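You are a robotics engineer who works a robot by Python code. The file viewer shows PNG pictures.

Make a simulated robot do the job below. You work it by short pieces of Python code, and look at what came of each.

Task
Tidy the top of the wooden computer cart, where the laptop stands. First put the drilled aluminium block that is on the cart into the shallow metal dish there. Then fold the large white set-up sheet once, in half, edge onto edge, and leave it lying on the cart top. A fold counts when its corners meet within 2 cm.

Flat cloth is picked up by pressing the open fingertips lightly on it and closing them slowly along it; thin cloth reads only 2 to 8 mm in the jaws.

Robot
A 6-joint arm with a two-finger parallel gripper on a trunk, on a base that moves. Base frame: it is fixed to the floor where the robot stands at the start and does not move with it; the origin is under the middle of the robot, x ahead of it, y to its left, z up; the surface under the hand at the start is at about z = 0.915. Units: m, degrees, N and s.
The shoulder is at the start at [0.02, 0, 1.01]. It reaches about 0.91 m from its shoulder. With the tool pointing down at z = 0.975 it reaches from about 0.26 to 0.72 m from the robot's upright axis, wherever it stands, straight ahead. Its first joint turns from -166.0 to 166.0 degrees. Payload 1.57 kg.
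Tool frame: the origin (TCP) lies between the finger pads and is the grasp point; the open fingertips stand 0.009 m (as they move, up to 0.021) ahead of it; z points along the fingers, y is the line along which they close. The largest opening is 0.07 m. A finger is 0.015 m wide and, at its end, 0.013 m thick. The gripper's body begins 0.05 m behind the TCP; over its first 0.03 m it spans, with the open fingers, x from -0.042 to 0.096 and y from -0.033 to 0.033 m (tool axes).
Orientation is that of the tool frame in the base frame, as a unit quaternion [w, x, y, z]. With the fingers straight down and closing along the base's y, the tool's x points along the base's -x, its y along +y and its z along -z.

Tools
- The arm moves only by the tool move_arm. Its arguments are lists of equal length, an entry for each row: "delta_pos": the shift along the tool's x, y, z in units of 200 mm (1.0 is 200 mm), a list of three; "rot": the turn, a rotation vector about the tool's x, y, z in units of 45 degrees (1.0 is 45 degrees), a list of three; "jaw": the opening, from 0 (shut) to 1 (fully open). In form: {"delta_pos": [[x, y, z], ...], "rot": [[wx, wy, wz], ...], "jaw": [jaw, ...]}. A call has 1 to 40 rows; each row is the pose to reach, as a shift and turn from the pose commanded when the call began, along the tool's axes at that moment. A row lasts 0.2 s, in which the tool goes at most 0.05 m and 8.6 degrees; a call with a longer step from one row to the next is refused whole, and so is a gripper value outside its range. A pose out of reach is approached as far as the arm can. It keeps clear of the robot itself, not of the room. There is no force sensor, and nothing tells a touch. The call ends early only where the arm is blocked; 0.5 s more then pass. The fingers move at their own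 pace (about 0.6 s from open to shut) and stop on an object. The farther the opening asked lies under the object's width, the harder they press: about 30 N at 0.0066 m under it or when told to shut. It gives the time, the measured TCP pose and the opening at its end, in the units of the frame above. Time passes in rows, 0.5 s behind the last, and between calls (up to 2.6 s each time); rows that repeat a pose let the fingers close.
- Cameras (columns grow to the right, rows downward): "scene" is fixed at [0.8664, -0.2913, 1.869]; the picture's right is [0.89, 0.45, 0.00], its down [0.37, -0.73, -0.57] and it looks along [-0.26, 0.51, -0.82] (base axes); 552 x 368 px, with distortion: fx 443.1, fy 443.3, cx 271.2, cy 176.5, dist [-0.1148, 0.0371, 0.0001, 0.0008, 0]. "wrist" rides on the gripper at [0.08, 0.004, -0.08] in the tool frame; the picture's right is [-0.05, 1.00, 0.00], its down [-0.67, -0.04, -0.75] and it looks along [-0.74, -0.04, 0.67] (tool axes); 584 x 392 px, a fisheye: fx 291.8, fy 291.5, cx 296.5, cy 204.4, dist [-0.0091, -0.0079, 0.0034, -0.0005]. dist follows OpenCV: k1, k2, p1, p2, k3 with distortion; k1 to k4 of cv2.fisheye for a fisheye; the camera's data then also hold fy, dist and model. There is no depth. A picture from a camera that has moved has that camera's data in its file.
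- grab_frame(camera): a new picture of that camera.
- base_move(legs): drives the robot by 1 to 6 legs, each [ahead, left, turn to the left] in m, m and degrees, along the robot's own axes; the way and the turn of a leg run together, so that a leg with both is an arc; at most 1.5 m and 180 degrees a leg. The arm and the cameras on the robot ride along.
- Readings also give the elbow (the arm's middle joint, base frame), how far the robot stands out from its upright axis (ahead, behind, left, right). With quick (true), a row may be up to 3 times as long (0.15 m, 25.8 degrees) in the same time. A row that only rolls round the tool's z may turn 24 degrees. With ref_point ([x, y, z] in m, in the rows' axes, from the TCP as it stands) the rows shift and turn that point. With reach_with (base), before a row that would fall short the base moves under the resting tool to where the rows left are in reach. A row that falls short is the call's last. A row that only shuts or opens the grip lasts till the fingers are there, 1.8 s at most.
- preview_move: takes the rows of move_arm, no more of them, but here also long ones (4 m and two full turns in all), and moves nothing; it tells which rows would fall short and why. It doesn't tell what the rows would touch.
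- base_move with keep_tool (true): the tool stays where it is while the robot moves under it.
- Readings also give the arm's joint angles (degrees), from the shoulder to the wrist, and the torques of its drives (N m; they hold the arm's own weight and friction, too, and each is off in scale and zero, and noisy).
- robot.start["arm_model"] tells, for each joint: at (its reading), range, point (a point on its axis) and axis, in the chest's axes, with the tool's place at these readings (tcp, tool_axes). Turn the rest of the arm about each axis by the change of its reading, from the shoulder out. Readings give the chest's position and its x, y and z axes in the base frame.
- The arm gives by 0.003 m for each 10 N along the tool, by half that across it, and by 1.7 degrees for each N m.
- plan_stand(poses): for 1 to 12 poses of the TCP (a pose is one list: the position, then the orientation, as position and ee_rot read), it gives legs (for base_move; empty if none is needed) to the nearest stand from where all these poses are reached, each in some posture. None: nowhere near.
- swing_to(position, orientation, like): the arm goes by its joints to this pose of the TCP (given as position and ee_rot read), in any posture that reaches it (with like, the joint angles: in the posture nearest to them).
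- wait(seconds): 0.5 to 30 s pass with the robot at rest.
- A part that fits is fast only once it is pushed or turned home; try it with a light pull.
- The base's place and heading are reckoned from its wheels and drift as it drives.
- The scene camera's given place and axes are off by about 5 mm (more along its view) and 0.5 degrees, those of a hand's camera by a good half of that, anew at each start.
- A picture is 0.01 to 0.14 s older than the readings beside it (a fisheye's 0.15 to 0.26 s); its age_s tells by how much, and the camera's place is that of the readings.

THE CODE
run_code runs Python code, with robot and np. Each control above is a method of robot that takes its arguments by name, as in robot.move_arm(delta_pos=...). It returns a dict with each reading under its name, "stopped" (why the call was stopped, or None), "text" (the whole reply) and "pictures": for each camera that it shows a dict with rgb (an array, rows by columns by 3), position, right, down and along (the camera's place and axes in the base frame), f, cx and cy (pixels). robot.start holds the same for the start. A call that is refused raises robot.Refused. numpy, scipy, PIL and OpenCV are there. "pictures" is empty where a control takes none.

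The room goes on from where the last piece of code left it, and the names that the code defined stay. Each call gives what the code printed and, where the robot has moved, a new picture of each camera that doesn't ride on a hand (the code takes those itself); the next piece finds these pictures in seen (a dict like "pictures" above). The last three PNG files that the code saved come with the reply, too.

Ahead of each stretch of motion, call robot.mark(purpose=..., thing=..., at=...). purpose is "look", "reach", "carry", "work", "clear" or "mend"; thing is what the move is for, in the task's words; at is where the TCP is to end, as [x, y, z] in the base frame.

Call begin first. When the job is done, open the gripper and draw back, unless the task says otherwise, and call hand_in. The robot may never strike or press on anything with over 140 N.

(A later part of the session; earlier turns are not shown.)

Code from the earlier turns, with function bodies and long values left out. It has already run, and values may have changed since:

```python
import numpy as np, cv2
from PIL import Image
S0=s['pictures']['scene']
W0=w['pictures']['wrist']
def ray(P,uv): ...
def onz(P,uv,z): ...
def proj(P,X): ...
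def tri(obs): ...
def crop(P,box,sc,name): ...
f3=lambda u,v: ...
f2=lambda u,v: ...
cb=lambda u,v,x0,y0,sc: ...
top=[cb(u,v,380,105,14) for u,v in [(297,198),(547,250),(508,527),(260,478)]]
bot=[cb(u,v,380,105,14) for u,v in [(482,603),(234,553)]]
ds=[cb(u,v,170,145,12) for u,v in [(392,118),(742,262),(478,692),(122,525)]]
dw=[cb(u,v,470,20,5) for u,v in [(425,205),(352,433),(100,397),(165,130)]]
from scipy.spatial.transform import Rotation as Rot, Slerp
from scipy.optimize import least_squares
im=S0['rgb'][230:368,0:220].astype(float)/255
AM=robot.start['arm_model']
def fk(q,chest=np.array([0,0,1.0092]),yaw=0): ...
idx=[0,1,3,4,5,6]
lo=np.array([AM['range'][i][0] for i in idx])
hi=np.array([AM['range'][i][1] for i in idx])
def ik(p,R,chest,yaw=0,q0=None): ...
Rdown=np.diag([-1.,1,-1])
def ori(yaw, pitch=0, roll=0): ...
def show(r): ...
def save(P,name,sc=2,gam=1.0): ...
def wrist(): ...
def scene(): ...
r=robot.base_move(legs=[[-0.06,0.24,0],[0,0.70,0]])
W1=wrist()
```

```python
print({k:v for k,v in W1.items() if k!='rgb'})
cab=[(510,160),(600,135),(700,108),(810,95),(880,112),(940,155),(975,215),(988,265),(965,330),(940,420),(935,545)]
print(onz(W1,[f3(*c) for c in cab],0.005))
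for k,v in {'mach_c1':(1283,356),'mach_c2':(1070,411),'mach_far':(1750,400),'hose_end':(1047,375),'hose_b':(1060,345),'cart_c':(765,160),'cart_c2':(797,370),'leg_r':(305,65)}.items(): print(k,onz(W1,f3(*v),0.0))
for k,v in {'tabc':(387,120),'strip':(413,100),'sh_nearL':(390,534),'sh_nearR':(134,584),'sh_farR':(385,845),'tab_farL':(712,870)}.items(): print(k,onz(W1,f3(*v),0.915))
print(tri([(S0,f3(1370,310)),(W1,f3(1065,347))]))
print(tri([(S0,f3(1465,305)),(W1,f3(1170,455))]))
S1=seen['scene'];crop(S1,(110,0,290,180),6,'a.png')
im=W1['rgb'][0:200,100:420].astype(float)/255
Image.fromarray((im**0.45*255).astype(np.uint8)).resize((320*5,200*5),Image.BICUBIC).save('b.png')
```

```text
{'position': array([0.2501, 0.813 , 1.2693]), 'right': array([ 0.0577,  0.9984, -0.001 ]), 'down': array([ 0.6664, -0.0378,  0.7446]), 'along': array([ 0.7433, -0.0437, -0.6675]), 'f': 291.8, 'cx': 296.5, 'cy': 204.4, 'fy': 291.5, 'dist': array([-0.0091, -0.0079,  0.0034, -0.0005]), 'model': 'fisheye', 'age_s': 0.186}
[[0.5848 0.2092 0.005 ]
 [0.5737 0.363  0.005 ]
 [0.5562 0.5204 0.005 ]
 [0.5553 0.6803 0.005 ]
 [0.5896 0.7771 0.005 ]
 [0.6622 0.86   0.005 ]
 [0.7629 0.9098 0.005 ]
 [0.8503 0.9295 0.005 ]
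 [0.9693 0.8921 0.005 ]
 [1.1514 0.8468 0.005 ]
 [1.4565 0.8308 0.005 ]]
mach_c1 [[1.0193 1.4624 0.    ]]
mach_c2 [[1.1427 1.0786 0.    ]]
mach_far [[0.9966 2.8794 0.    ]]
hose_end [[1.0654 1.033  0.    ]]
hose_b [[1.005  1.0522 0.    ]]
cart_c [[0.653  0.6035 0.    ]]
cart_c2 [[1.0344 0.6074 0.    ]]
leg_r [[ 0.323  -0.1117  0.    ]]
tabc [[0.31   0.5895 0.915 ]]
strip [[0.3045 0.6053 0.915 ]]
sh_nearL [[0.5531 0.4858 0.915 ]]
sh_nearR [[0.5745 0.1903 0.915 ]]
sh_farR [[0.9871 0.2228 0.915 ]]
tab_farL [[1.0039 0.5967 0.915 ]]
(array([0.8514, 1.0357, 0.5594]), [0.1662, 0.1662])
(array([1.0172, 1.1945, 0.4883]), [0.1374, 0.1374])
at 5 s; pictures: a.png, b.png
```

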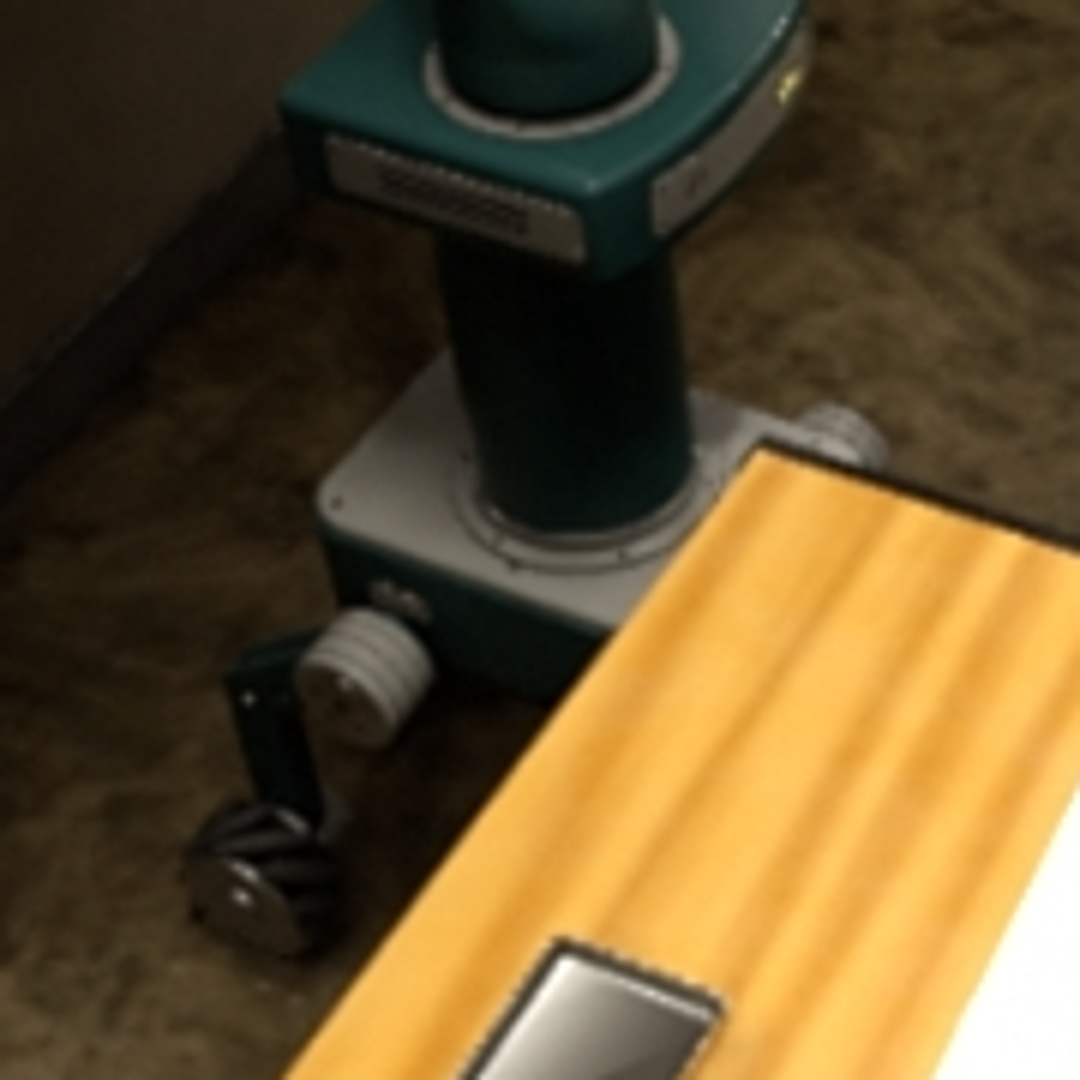

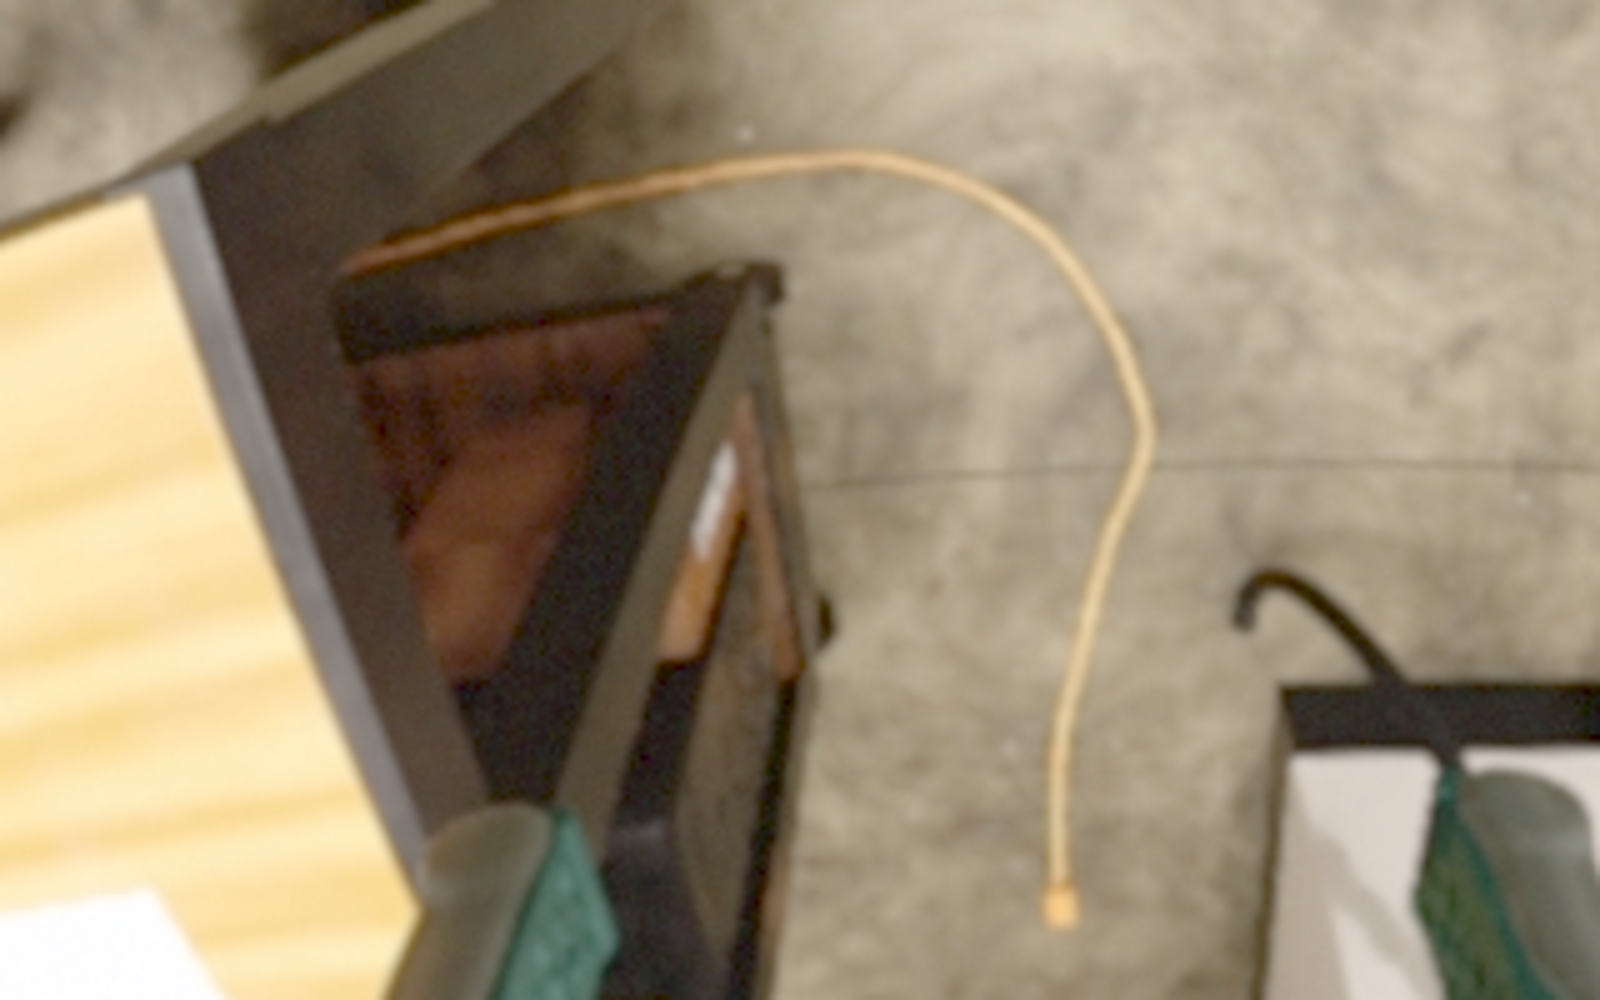

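```python
r=robot.grab_frame(camera='scene');print(r['text'])
def quat(R):
    q=Rot.from_matrix(R).as_quat();return [float(q[3]),float(q[0]),float(q[1]),float(q[2])]
def mat(q): return Rot.from_quat([q[1],q[2],q[3],q[0]]).as_matrix()
poses=[[.858,.583,.935]+quat(ori(-78.5,-15)),[.436,.197,.94]+quat(ori(-88,-15)),[.953,.368,.925]+quat(ori(-85.6)),[.57,.34,.94]+quat(ori(-85.6,0,-30))]
print(robot.plan_stand(poses=poses)['text'])
for st in ([0.55,0.945],[0.55,0.96]):
    ch=np.array([*st,1.0092]);print(st)
    for nm,p,R in [('blk',[.858,.583,.935],ori(-78.5,-25)),('dish',[.436,.197,.94],ori(-88,-20)),('dish',[.436,.197,.94],ori(-88,-25)),('dishup',[.436,.21,.99],ori(-88,-25)),('far',[.953,.368,.925],ori(-85.6)),('far',[.953,.368,.925],ori(-85.6,-10)),('mid',[.77,.355,1.11],ori(-85.6)),('near',[.57,.34,.94],ori(-85.6,0,-45))]:
        print(nm,R[:,2],ik(np.array(p),R,ch))
```

```text
taken
legs: [[0.675, -0.075, 0.0], [0.0, 0.0, -60.0]]
[0.55, 0.945]
blk [ 0.0843 -0.4141 -0.9063] (array([ 46. ,  14.5,   0. , 124.1, -34.5,  23.7,  62.1]), 0.0)
dish [ 0.0119 -0.3418 -0.9397] (array([101.2,  61.7,   0. ,  39. ,   5.1,  59.9, -15. ]), 0.0)
dish [ 0.0147 -0.4224 -0.9063] (array([101.5,  57.4,   0. ,  48.2,   7.3,  50.2, -17. ]), 0.0)
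dishup [ 0.0147 -0.4224 -0.9063] (array([101.7,  52.3,   0. ,  49.8,   7.1,  53.7, -16.7]), 0.0)
far [ 0.  0. -1.] (array([56.3, 60.8,  0. , 41.2, -0.1, 77.9, 29.3]), 0.0)
far [ 0.0133 -0.1731 -0.9848] (array([54.9, 53.4,  0. , 55.8, -5.8, 62.2, 33. ]), 0.0)
mid [ 0.  0. -1.] (array([71.2, 40.8,  0. , 48.7, -0.1, 90.5, 14.4]), 0.0)
near [ 0.705   0.0542 -0.7071] (array([102.3,  49.2,   0. ,  70.2,  43.4,  80.1, -32.1]), 0.0)
[0.55, 0.96]
blk [ 0.0843 -0.4141 -0.9063] (array([ 47.5,  15.9,   0. , 122.1, -32.9,  23.8,  59.2]), 0.0)
dish [ 0.0119 -0.3418 -0.9397] (array([101. ,  68.3,   0. ,  26. ,   4.8,  66.2, -14.2]), 0.0)
dish [ 0.0147 -0.4224 -0.9063] (array([101.3,  61.8,   0. ,  39.8,   6.8,  54.2, -16.1]), 0.0)
dishup [ 0.0147 -0.4224 -0.9063] (array([101.5,  56.5,   0. ,  42. ,   6.7,  57.3, -15.9]), 0.0)
far [ 0.  0. -1.] (array([57. , 65.6,  0. , 32. , -0.1, 82.4, 28.6]), 0.0)
far [ 0.0133 -0.1731 -0.9848] (array([55.7, 56.3,  0. , 50.3, -5.6, 64.7, 31.9]), 0.0)
mid [ 0.  0. -1.] (array([71.6, 44.8,  0. , 41.5, -0.1, 93.7, 14. ]), 0.0)
near [ 0.705   0.0542 -0.7071] (array([102. ,  51.8,   0. ,  65.3,  43.2,  81.7, -30.3]), 0.0)
at 5 s; pictures: scene
```

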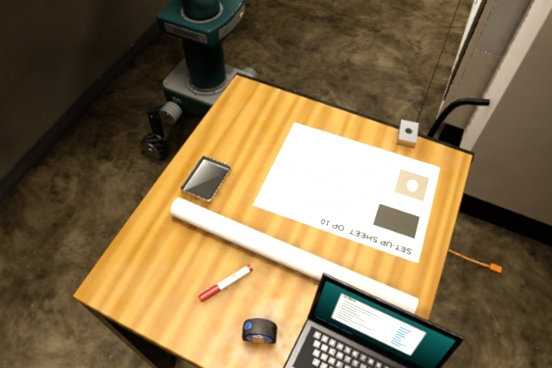

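```python
r=robot.base_move(legs=[[0.10,0.02,0],[0.51,0.0,0]]);show(r);print(r['chest position'],r['chest axes'])
W2=wrist();save(W2,'a.png',3,0.7)
```

```text
stopped None
clock 9.0
position [0.9361, 0.8218, 1.1887]
ee_rot [-0.002, 0.004, 1.0, -0.001]
opening 0.0697
joint angles [17.8, -1.4, 0.0, 96.2, 0.0, 85.3, -17.8]
joint torques [-0.12, -11.2, -0.56, -8.74, -0.03, 0.22, -0.07]
robot x, y, heading [0.5439, 0.9426, -0.4]
stands out [0.441, 0.358, 0.311, 0.311]
[0.5464, 0.9434, 1.0088] [[1.0, -0.0089, -0.0012], [0.0089, 1.0, -0.0003], [0.0012, 0.0003, 1.0]]
at 9 s; pictures: scene, a.png
```

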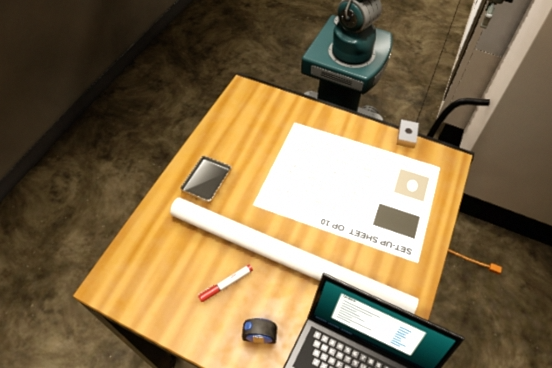

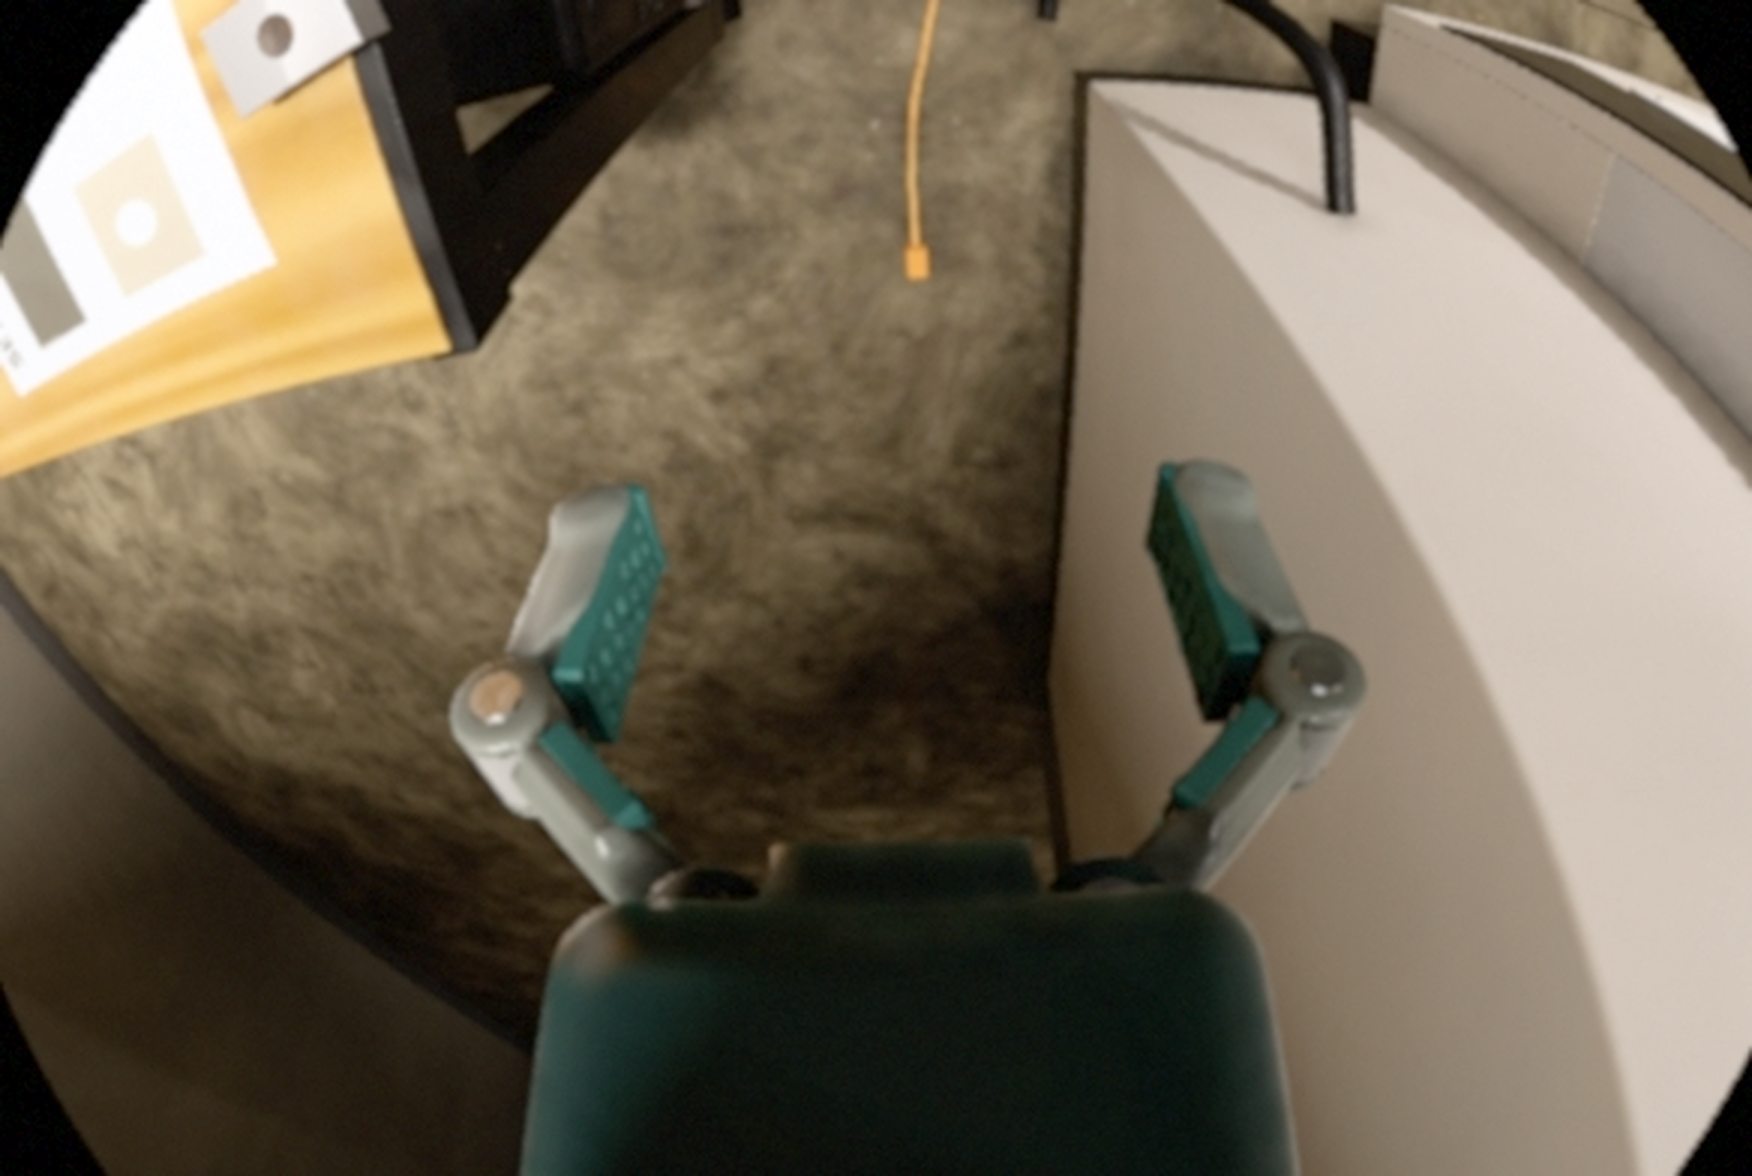

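```python
print(onz(W2,[f3(275,35),f3(203,36),f3(243,117),f3(362,40)],0.94))
print(onz(W2,[f3(275,263),f3(22,397),f3(450,351)],0.915))
CMD={'p':np.array(r['position']),'R':mat(r['ee_rot']),'jaw':1.0}
def rows_from(poses):
    p0,R0=CMD['p'],CMD['R']
    return dict(delta_pos=[(R0.T@(p-p0)/0.2).tolist() for p,R,j in poses],rot=[(np.degrees(Rot.from_matrix(R0.T@R).as_rotvec())/45).tolist() for p,R,j in poses],jaw=[float(j) for p,R,j in poses])
def seg(a,b,step=0.04,ang=7.5,n=None,ease=False):
    (p0,R0,j0),(p1,R1,j1)=a,b
    p0=np.array(p0,float);p1=np.array(p1,float)
    rv=Rot.from_matrix(R0.T@R1).as_rotvec()
    if n is None: n=max(1,int(np.ceil(max(np.linalg.norm(p1-p0)/step,np.degrees(np.linalg.norm(rv))/ang))))
    out=[]
    for i in range(1,n+1):
        t=i/n
        if ease: t=0.5*t+0.5*(1-np.cos(np.pi*t))/2
        out.append((p0+(p1-p0)*t,R0@Rot.from_rotvec(rv*t).as_matrix(),j0+(j1-j0)*t))
    return out
def cur(): return (CMD['p'].copy(),CMD['R'].copy(),CMD['jaw'])
LOG=[]
def run(poses,**kw):
    r=robot.move_arm(**rows_from(poses),**kw)
    CMD['p'],CMD['R'],CMD['jaw']=np.array(poses[-1][0]),poses[-1][1],poses[-1][2]
    e=np.array(r['position'])-CMD['p'];er=np.degrees(Rot.from_matrix(mat(r['ee_rot'])@CMD['R'].T).as_rotvec())
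    print('stopped',r['stopped'],'pos',r['position'],'err',e,'rot err',er.round(2),'open',r['opening'],'q',r['joint angles'],'tau',r['joint torques'])
    LOG.append(r)
    return r
def prev(poses): print(robot.preview_move(**rows_from(poses))['text'])
ch=np.array([0.5464,0.9434,1.0088])
Rb=ori(-78.5,-20)
for nm,p,R in [('pre',np.array([.858,.583,.935])-Rb[:,2]*0.09,Rb),('blk',[.858,.583,.935],Rb),('dish',[.436,.197,.94],ori(-88,-20)),('dishup',[.436,.21,.99],ori(-88,-20))]:
    print(nm,p,ik(np.array(p),R,ch))
```

```text
[[0.8544 0.5767 0.94  ]
 [0.8389 0.5375 0.94  ]
 [0.8842 0.5459 0.94  ]
 [0.8721 0.6184 0.94  ]]
[[0.9668 0.5107 0.915 ]
 [0.9886 0.2182 0.915 ]
 [1.0393 0.5953 0.915 ]]
pre [0.8519 0.6132 1.0196] (array([ 44.2,   4.1,   0. , 120.1, -17.4,  40.4,  46. ]), 0.0)
blk [0.858, 0.583, 0.935] (array([ 46.6,  15.6,   0. , 121.1, -22.7,  28. ,  50.5]), 0.0)
dish [0.436, 0.197, 0.94] (array([101. ,  60.9,   0. ,  40.4,   5.1,  59.2, -14.8]), 0.0)
dishup [0.436, 0.21, 0.99] (array([101.2,  55.8,   0. ,  42.2,   5. ,  62.5, -14.7]), 0.0)
at 9 s; pictures: none, as the robot has not moved
```

```python
g=np.array([.855,.577,.932])
robot.mark(purpose='reach',thing='drilled aluminium block',at=g.tolist())
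P=seg(cur(),(g-Rb[:,2]*0.085,Rb,1.0),n=14,ease=True)
prev(P)
r=run(P)
W3=wrist();save(W3,'a.png',3)
```

```text
every row is in reach
stopped None pos [0.8457, 0.6044, 1.0115] err [-0.0035 -0.0011 -0.0004] rot err [ 0.2  -0.2   0.33] open 0.0697 q [45.4, 4.9, 0.0, 120.2, -16.5, 38.8, 43.8] tau [-0.7, -12.59, -0.44, -8.07, -0.31, -0.15, -0.02]
at 12 s; pictures: scene, a.png
```

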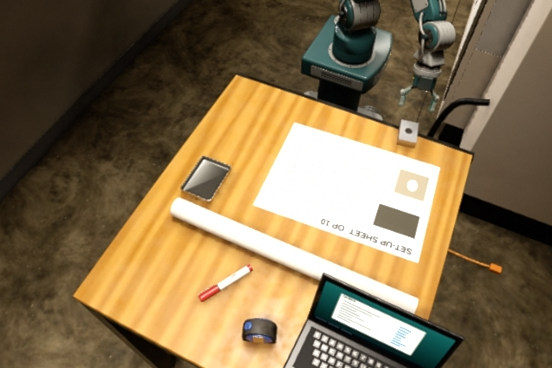

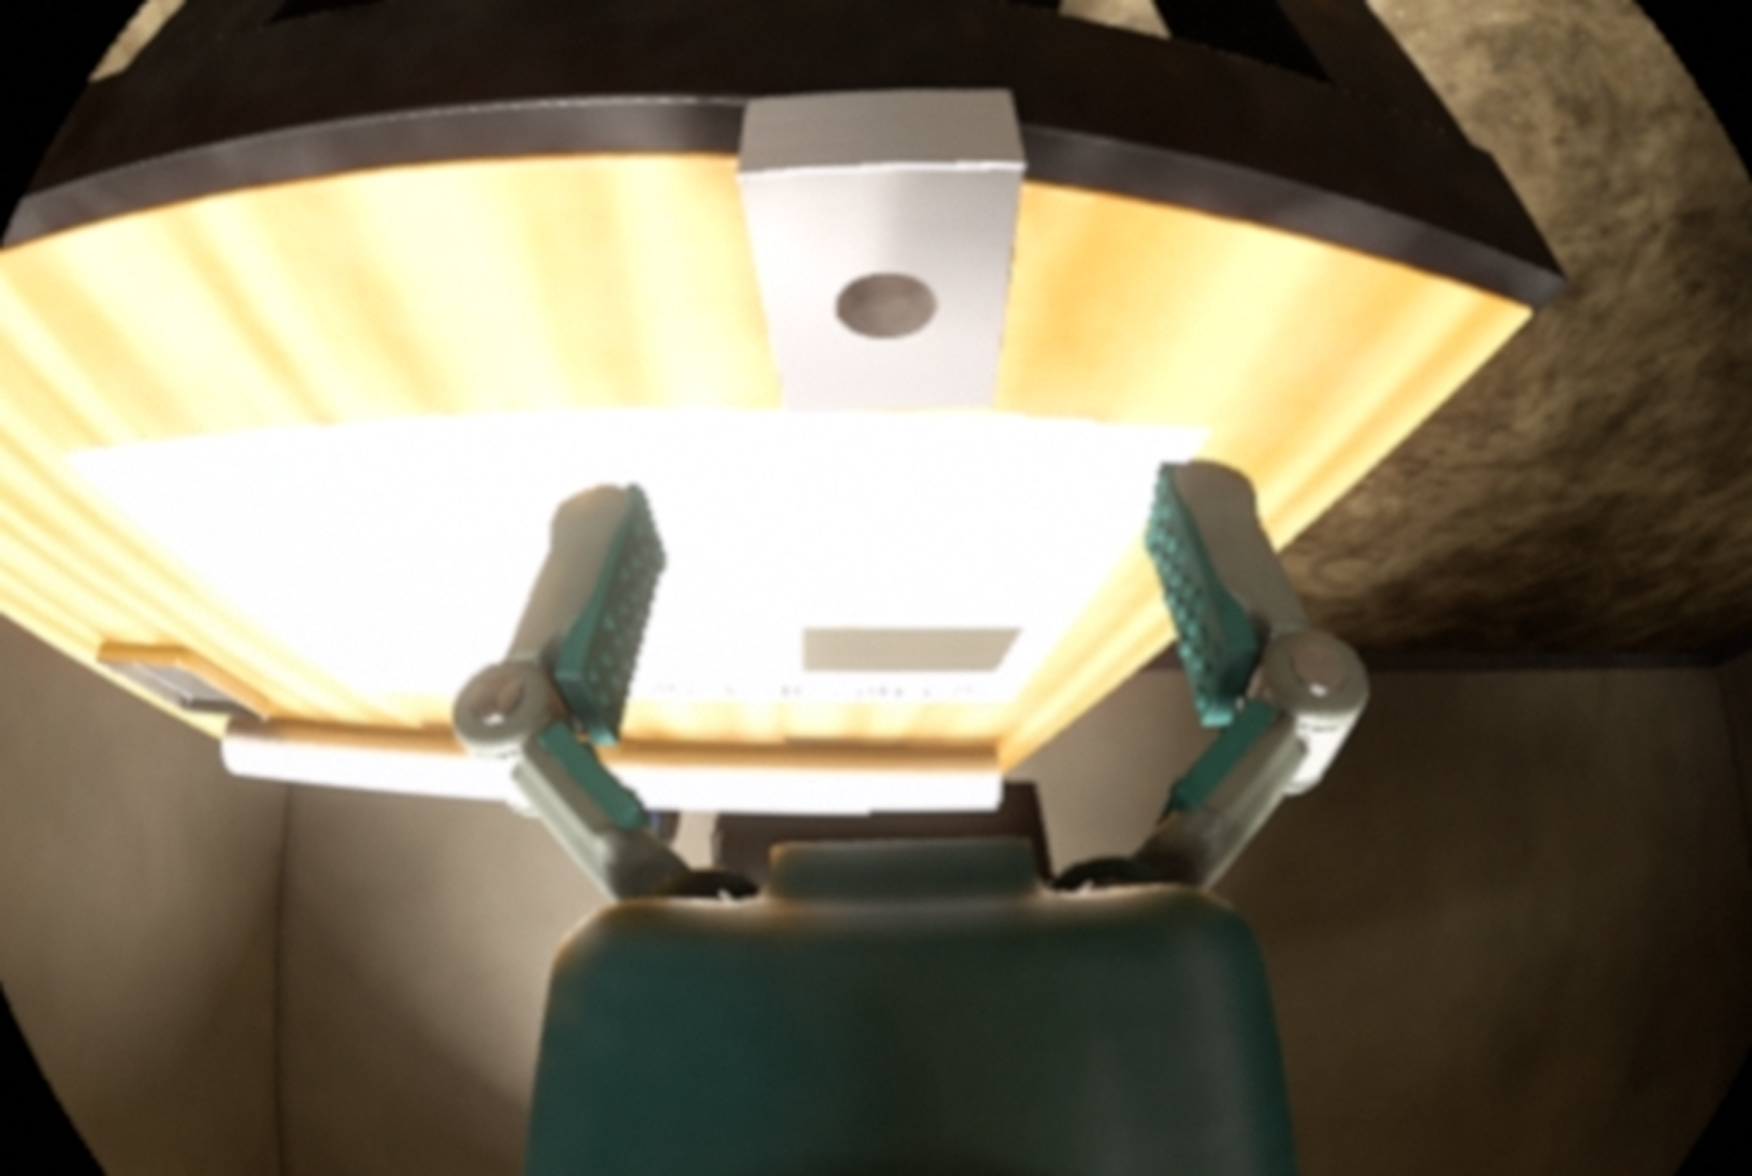

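```python
print(tri([(W2,f3(275,35)),(W3,f3(886,304))]))
print(tri([(W2,f3(362,40)),(W3,f3(1025,167))]))
print(tri([(W2,f3(243,117)),(W3,f3(993,408))]))
print(tri([(W2,f3(275,263)),(W3,f3(1212,428))]))
print(tri([(W2,f3(450,351)),(W3,f3(1533,313))]))
for z in (0.938,0.94,0.942):
    T=onz(W3,[f3(738,172),f3(1025,167),f3(993,408),f3(785,410)],z);print(z,T,np.linalg.norm(T-np.roll(T,1,0),axis=1),T.mean(0),onz(W3,f3(886,304),z))
print(onz(W3,[f3(746,101),f3(1010,90)],0.915))
print(onz(W3,[f3(68,457),f3(1212,428),f3(1010,700)],0.915))
print(W3['position'])
S3=seen['scene'];crop(S3,(370,60,470,160),10,'a.png')
R=mat(r['ee_rot']);p=np.array(r['position'])
tips=[p+R@np.array([0,s*0.041,0.009]) for s in (-1,1)]
print(tips,(proj(S3,tips)-[370,60]+.5)*10, (proj(W3,[p+R@np.array([sx*0.0075,s*0.035,0.009]) for s in (-1,1) for sx in (-1,1)])+.5)*3)
```

```text
(array([0.8537, 0.5712, 0.9336]), [0.0008, 0.0008])
(array([0.872 , 0.6134, 0.9339]), [0.001, 0.001])
(array([0.8837, 0.5437, 0.9383]), [0.001, 0.001])
(array([0.9688, 0.5052, 0.9088]), [0.0001, 0.0001])
(array([1.0425, 0.591 , 0.9089]), [0.0003, 0.0003])
0.938 [[0.8216 0.6077 0.938 ]
 [0.8705 0.6153 0.938 ]
 [0.8832 0.5422 0.938 ]
 [0.834  0.5353 0.938 ]] [0.0734 0.0495 0.0742 0.0497] [0.8523 0.5751 0.938 ] [[0.8523 0.5753 0.938 ]]
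0.94 [[0.8217 0.6093 0.94  ]
 [0.8698 0.6168 0.94  ]
 [0.8824 0.5449 0.94  ]
 [0.8339 0.5381 0.94  ]] [0.0722 0.0487 0.073  0.0489] [0.852  0.5773 0.94  ] [[0.8519 0.5774 0.94  ]]
0.942 [[0.8219 0.6109 0.942 ]
 [0.8692 0.6183 0.942 ]
 [0.8815 0.5476 0.942 ]
 [0.8339 0.5409 0.942 ]] [0.071  0.0479 0.0718 0.0481] [0.8516 0.5794 0.942 ] [[0.8516 0.5796 0.942 ]]
[[0.821  0.6075 0.915 ]
 [0.8702 0.6168 0.915 ]]
[[0.5505 0.4807 0.915 ]
 [0.9631 0.5137 0.915 ]
 [0.9804 0.2257 0.915 ]]
[0.8299 0.7072 1.0602]
[array([0.8062, 0.593 , 1.0029]), array([0.8865, 0.6098, 1.0032])] [[286.0003 511.2065]
 [590.4083 570.4782]] [[ 651.9932  571.476 ]
 [ 626.2293  495.762 ]
 [1123.7019  552.942 ]
 [1137.6593  473.5078]]
at 12 s; pictures: a.png
```

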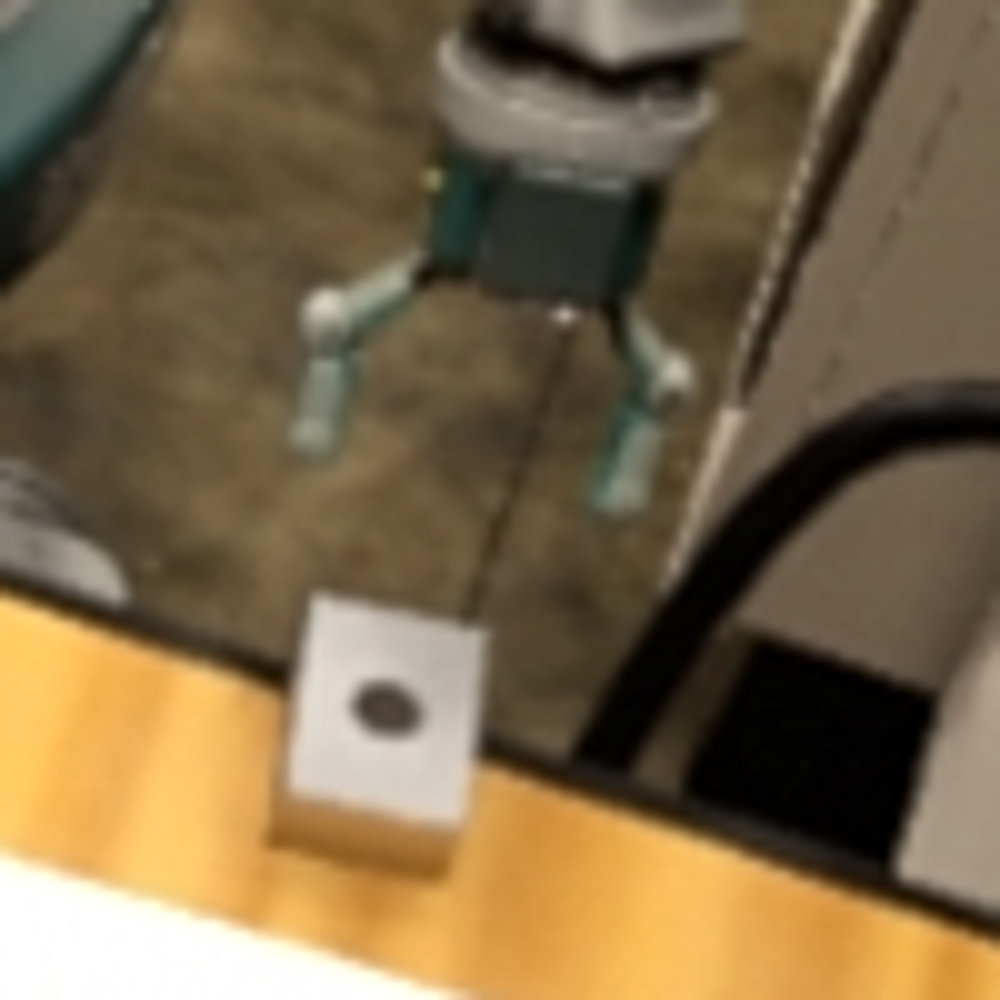

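```python
CMD['p']=np.array(r['position']);CMD['R']=mat(r['ee_rot'])
Rb=ori(-80.4,-20);g=np.array([.8503,.578,.936])
robot.mark(purpose='reach',thing='drilled aluminium block',at=g.tolist())
P=seg(cur(),(g,Rb,1.0),n=5,ease=True)+[(g,Rb,1.0),(g,Rb,0.55)]
r=run(P)
W4=wrist();save(W4,'a.png',2)
crop(scene(),(370,70,470,170),8,'b.png')
```

```text
stopped None pos [0.8521, 0.5786, 0.9374] err [0.0018 0.0006 0.0014] rot err [-0.07 -0.32 -0.16] open 0.0501 q [46.9, 15.1, 0.0, 121.0, -22.7, 28.6, 51.8] tau [-0.31, -13.42, -0.5, -7.06, -0.26, -0.03, -0.03]
at 15 s; pictures: scene, a.png, b.png
```

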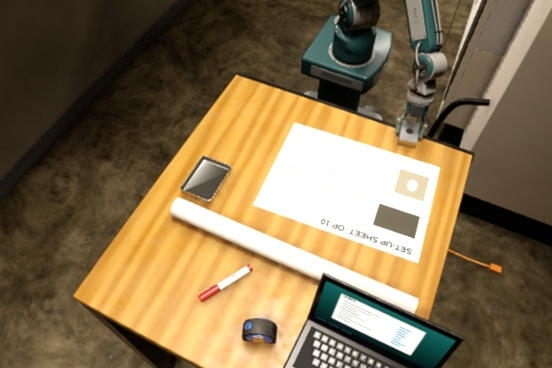

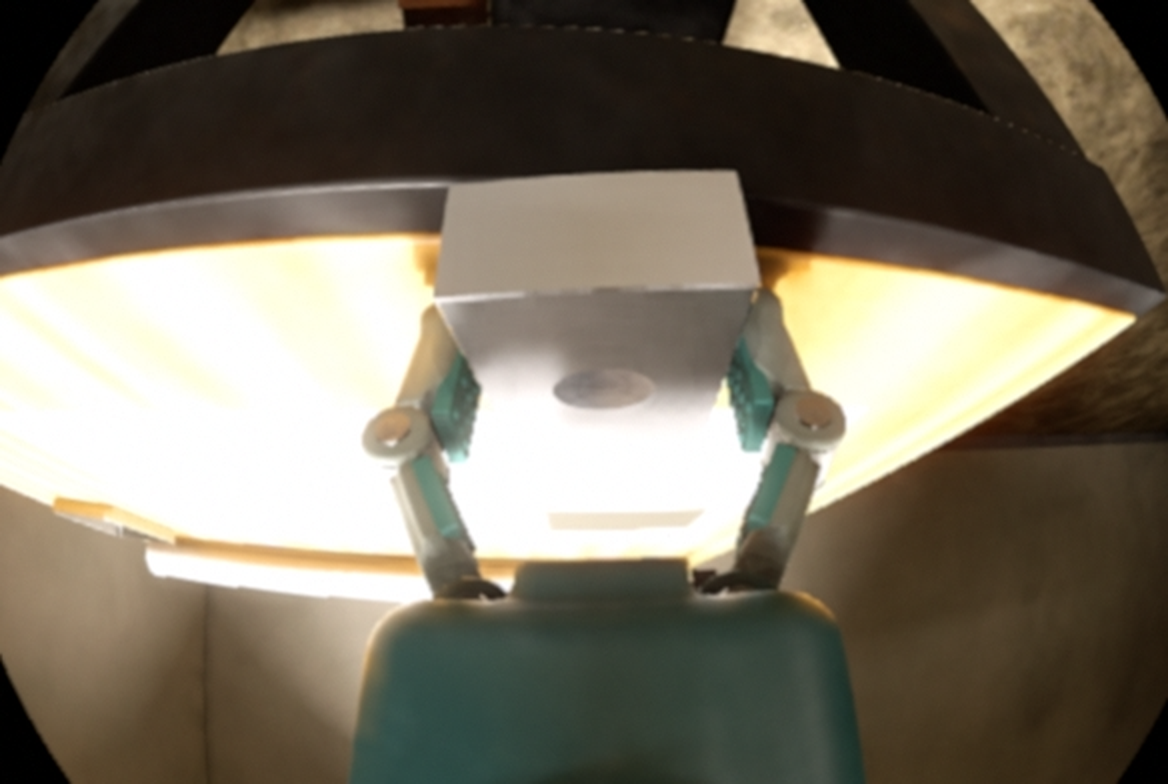

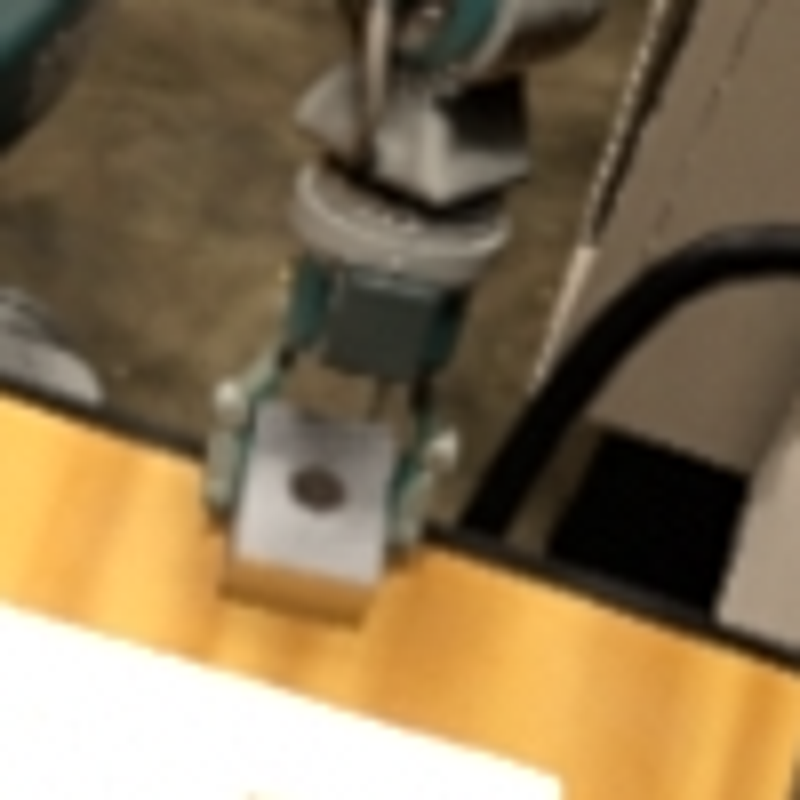

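```python
def bez(a,ctrl,b,n,ease=True):
    (p0,R0,j0),(p1,R1,j1)=a,b
    pts=[np.array(p0,float)]+[np.array(c,float) for c in ctrl]+[np.array(p1,float)]
    from math import comb
    m=len(pts)-1;ts=np.linspace(0,1,400)
    C=sum(comb(m,k)*((1-ts)**(m-k)*ts**k)[:,None]*pts[k] for k in range(m+1))
    s=np.r_[0,np.cumsum(np.linalg.norm(np.diff(C,axis=0),axis=1))];s/=s[-1]
    rv=Rot.from_matrix(R0.T@R1).as_rotvec();out=[]
    for i in range(1,n+1):
        t=i/n
        if ease: t=0.5*t+0.5*(1-np.cos(np.pi*t))/2
        p=np.array([np.interp(t,s,C[:,k]) for k in range(3)])
        out.append((p,R0@Rot.from_rotvec(rv*t).as_matrix(),j0+(j1-j0)*t))
    return out
Rd=ori(-88,-20)
robot.mark(purpose='carry',thing='drilled aluminium block',at=[.432,.197,.939])
a=cur()
P=bez(a,[a[0]+[0,0,0.14],[.56,.33,1.05]],([.434,.205,1.01],Rd,0.55),20)
print(max(np.linalg.norm(P[i][0]-P[i-1][0]) for i in range(1,len(P))))
prev(P)
r=run(P)
W5=wrist();save(W5,'a.png',3)
S5=scene();crop(S5,(150,100,290,220),8,'b.png')
```

```text
0.03892246180121874
every row is in reach
stopped None pos [0.4311, 0.2102, 1.0129] err [-0.0029  0.0052  0.0029] rot err [-0.03 -0.05 -0.43] open 0.0501 q [100.9, 55.5, 0.0, 38.8, 4.9, 66.1, -14.2] tau [-0.45, -28.36, -0.48, -10.33, 0.06, -0.38, -0.01]
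at 20 s; pictures: scene, a.png, b.png
```

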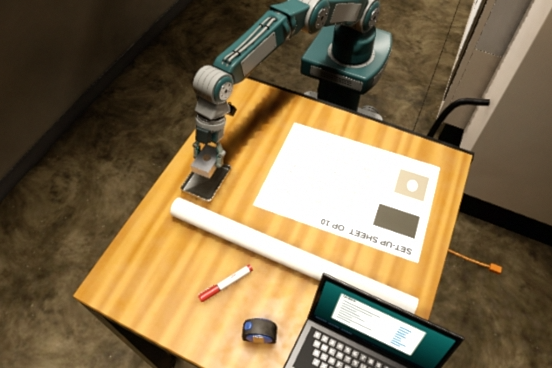

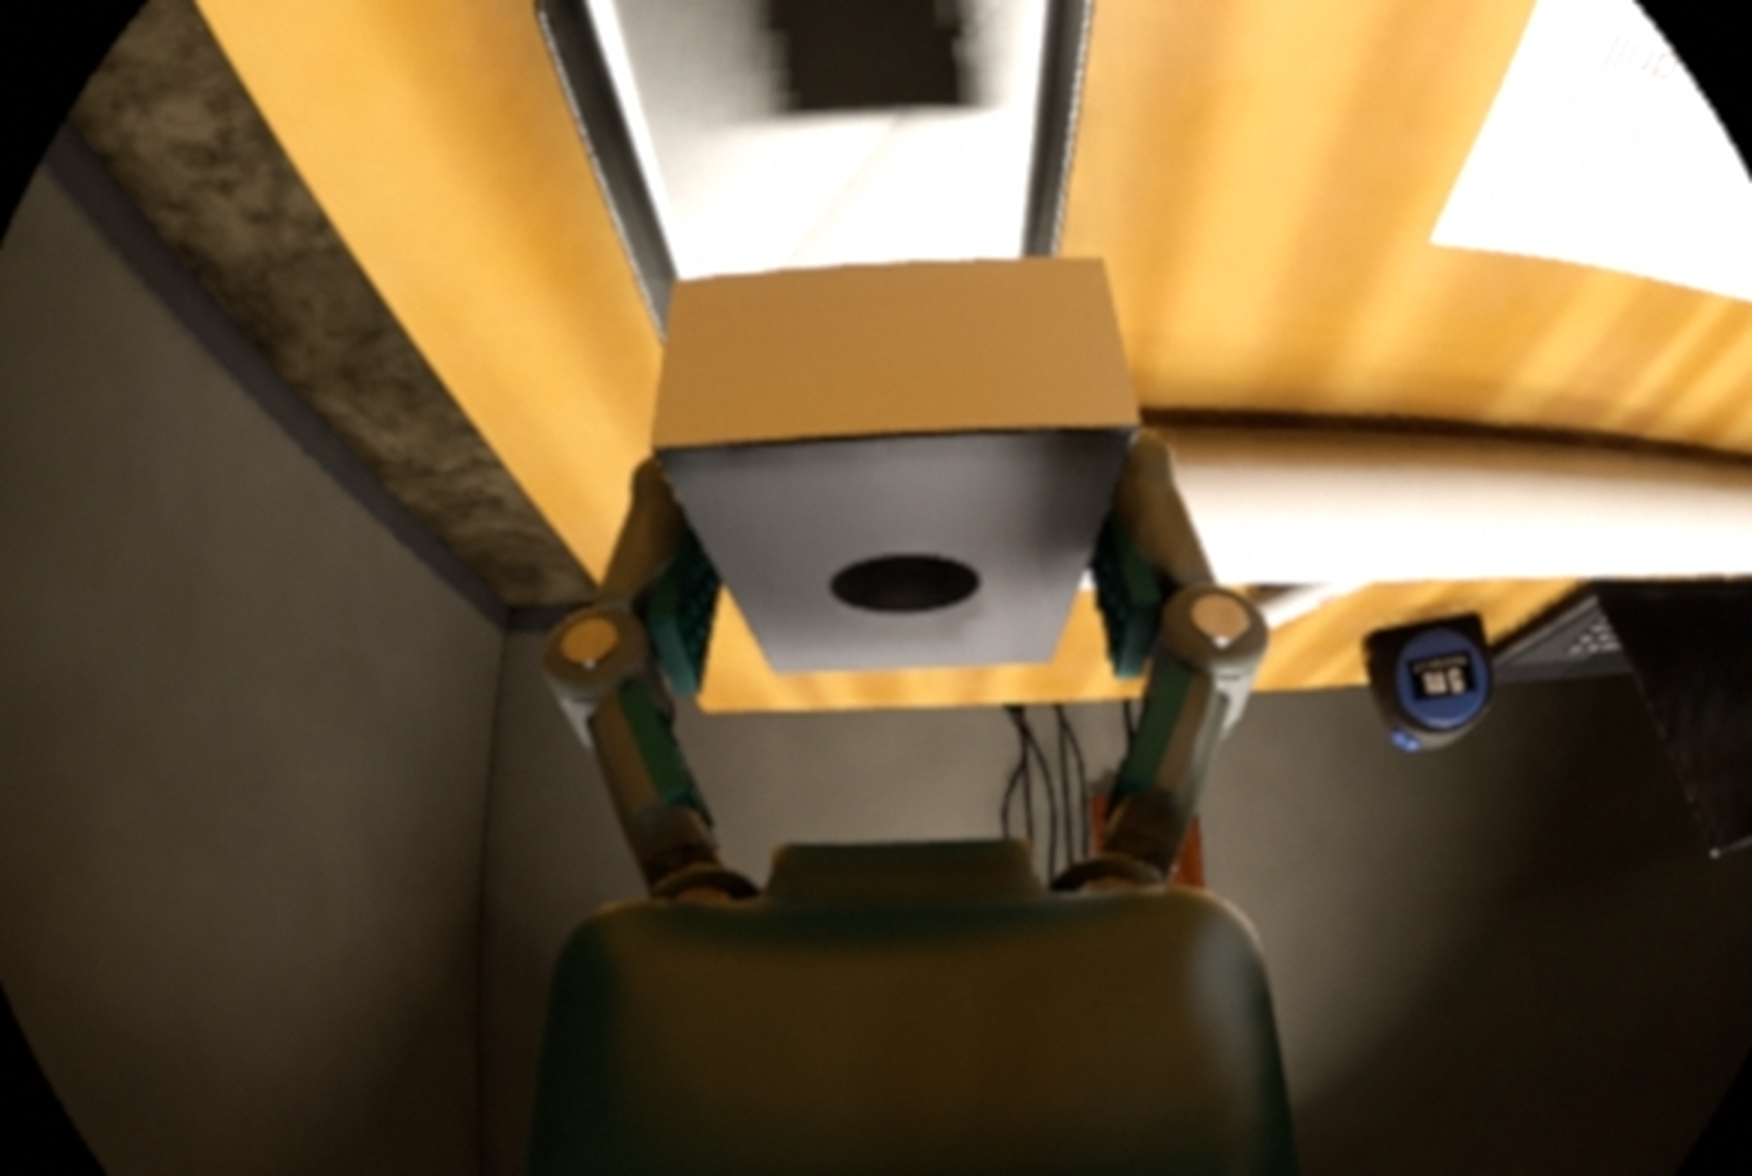

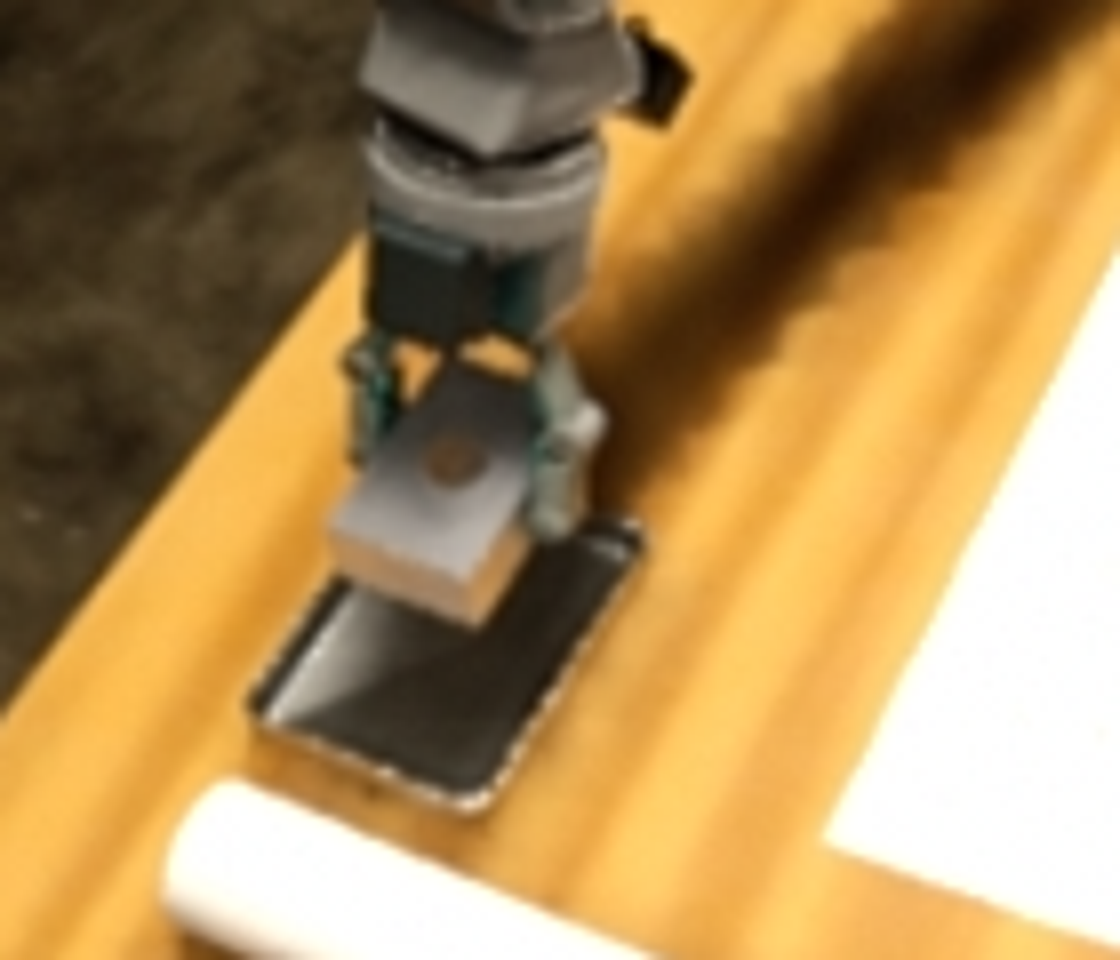

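```python
for z in (0.93,0.935):
    print(z,onz(W5,[f3(541,20),f3(600,180),f3(660,325)],z),onz(W5,[f3(1088,10),f3(1072,150),f3(1057,250)],z))
print('floor',onz(W5,[f3(590,10),f3(675,270),f3(1045,10),f3(1025,250)],0.916))
print('sheet corner',onz(W5,f3(1431,243),0.915),onz(W5,f3(1431,243),0.912))
print(onz(S0,ds,0.935))
R=mat(r['ee_rot']);p=np.array(r['position'])
zb=p[2]-0.9374
print('block near edge', onz(W5,[f3(652,449),f3(1140,426),f3(1052,660),f3(775,672)],0.938+zb), onz(W5,f3(905,582),0.938+zb),onz(W5,[f3(676,281),f3(1104,257)],0.914+zb))
print(onz(S5,cb(455,458,150,100,8),0.94+zb))
```

```text
0.93 [[0.3785 0.2499 0.93  ]
 [0.3792 0.2126 0.93  ]
 [0.3808 0.1685 0.93  ]] [[0.4655 0.2446 0.93  ]
 [0.4665 0.214  0.93  ]
 [0.4668 0.1872 0.93  ]]
0.935 [[0.3807 0.2524 0.935 ]
 [0.3813 0.2165 0.935 ]
 [0.3829 0.1741 0.935 ]] [[0.4643 0.2473 0.935 ]
 [0.4652 0.2178 0.935 ]
 [0.4656 0.1921 0.935 ]]
floor [[0.3821 0.2431 0.916 ]
 [0.3833 0.1718 0.916 ]
 [0.4614 0.2366 0.916 ]
 [0.4631 0.1734 0.916 ]]
sheet corner [[0.5651 0.1865 0.915 ]] [[0.5678 0.1838 0.912 ]]
[[0.3794 0.2719 0.935 ]
 [0.4688 0.2721 0.935 ]
 [0.474  0.1522 0.935 ]
 [0.3851 0.1537 0.935 ]]
block near edge [[0.4092 0.2438 1.0135]
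 [0.4566 0.2453 1.0135]
 [0.458  0.176  1.0135]
 [0.4113 0.1737 1.0135]] [[0.4336 0.2097 1.0135]] [[0.4086 0.2426 0.9895]
 [0.457  0.2444 0.9895]]
[[0.4346 0.2215 1.0155]]
at 20 s; pictures: none, as the robot has not moved
```

```python
# resync my record of the commanded pose
CMD['p']=np.array(r['position']);CMD['R']=Rot.from_rotvec(np.radians([-0.05,-0.15,-0.35])).as_matrix()@CMD['R']
a=cur();tg=np.array([.4211,.196,.939])
robot.mark(purpose='carry',thing='drilled aluminium block',at=tg.tolist())
P=bez(a,[[tg[0],tg[1],1.0]],(tg+[0,0,0.008],a[1],0.55),5)+seg((tg+[0,0,0.008],a[1],0.55),(tg,a[1],0.55),n=2)
r=run(P)
W6=wrist();save(W6,'a.png',2)
S6=scene();crop(S6,(160,120,260,220),9,'b.png')
```

```text
stopped None pos [0.4237, 0.1938, 0.9412] err [ 0.0026 -0.0022  0.0022] rot err [ 0.02 -0.06 -0.05] open 0.0501 q [101.4, 61.9, 0.0, 38.0, 5.5, 60.5, -15.3] tau [-0.61, -25.31, -0.42, -8.09, -0.03, -0.08, -0.06]
at 21 s; pictures: scene, a.png, b.png
```

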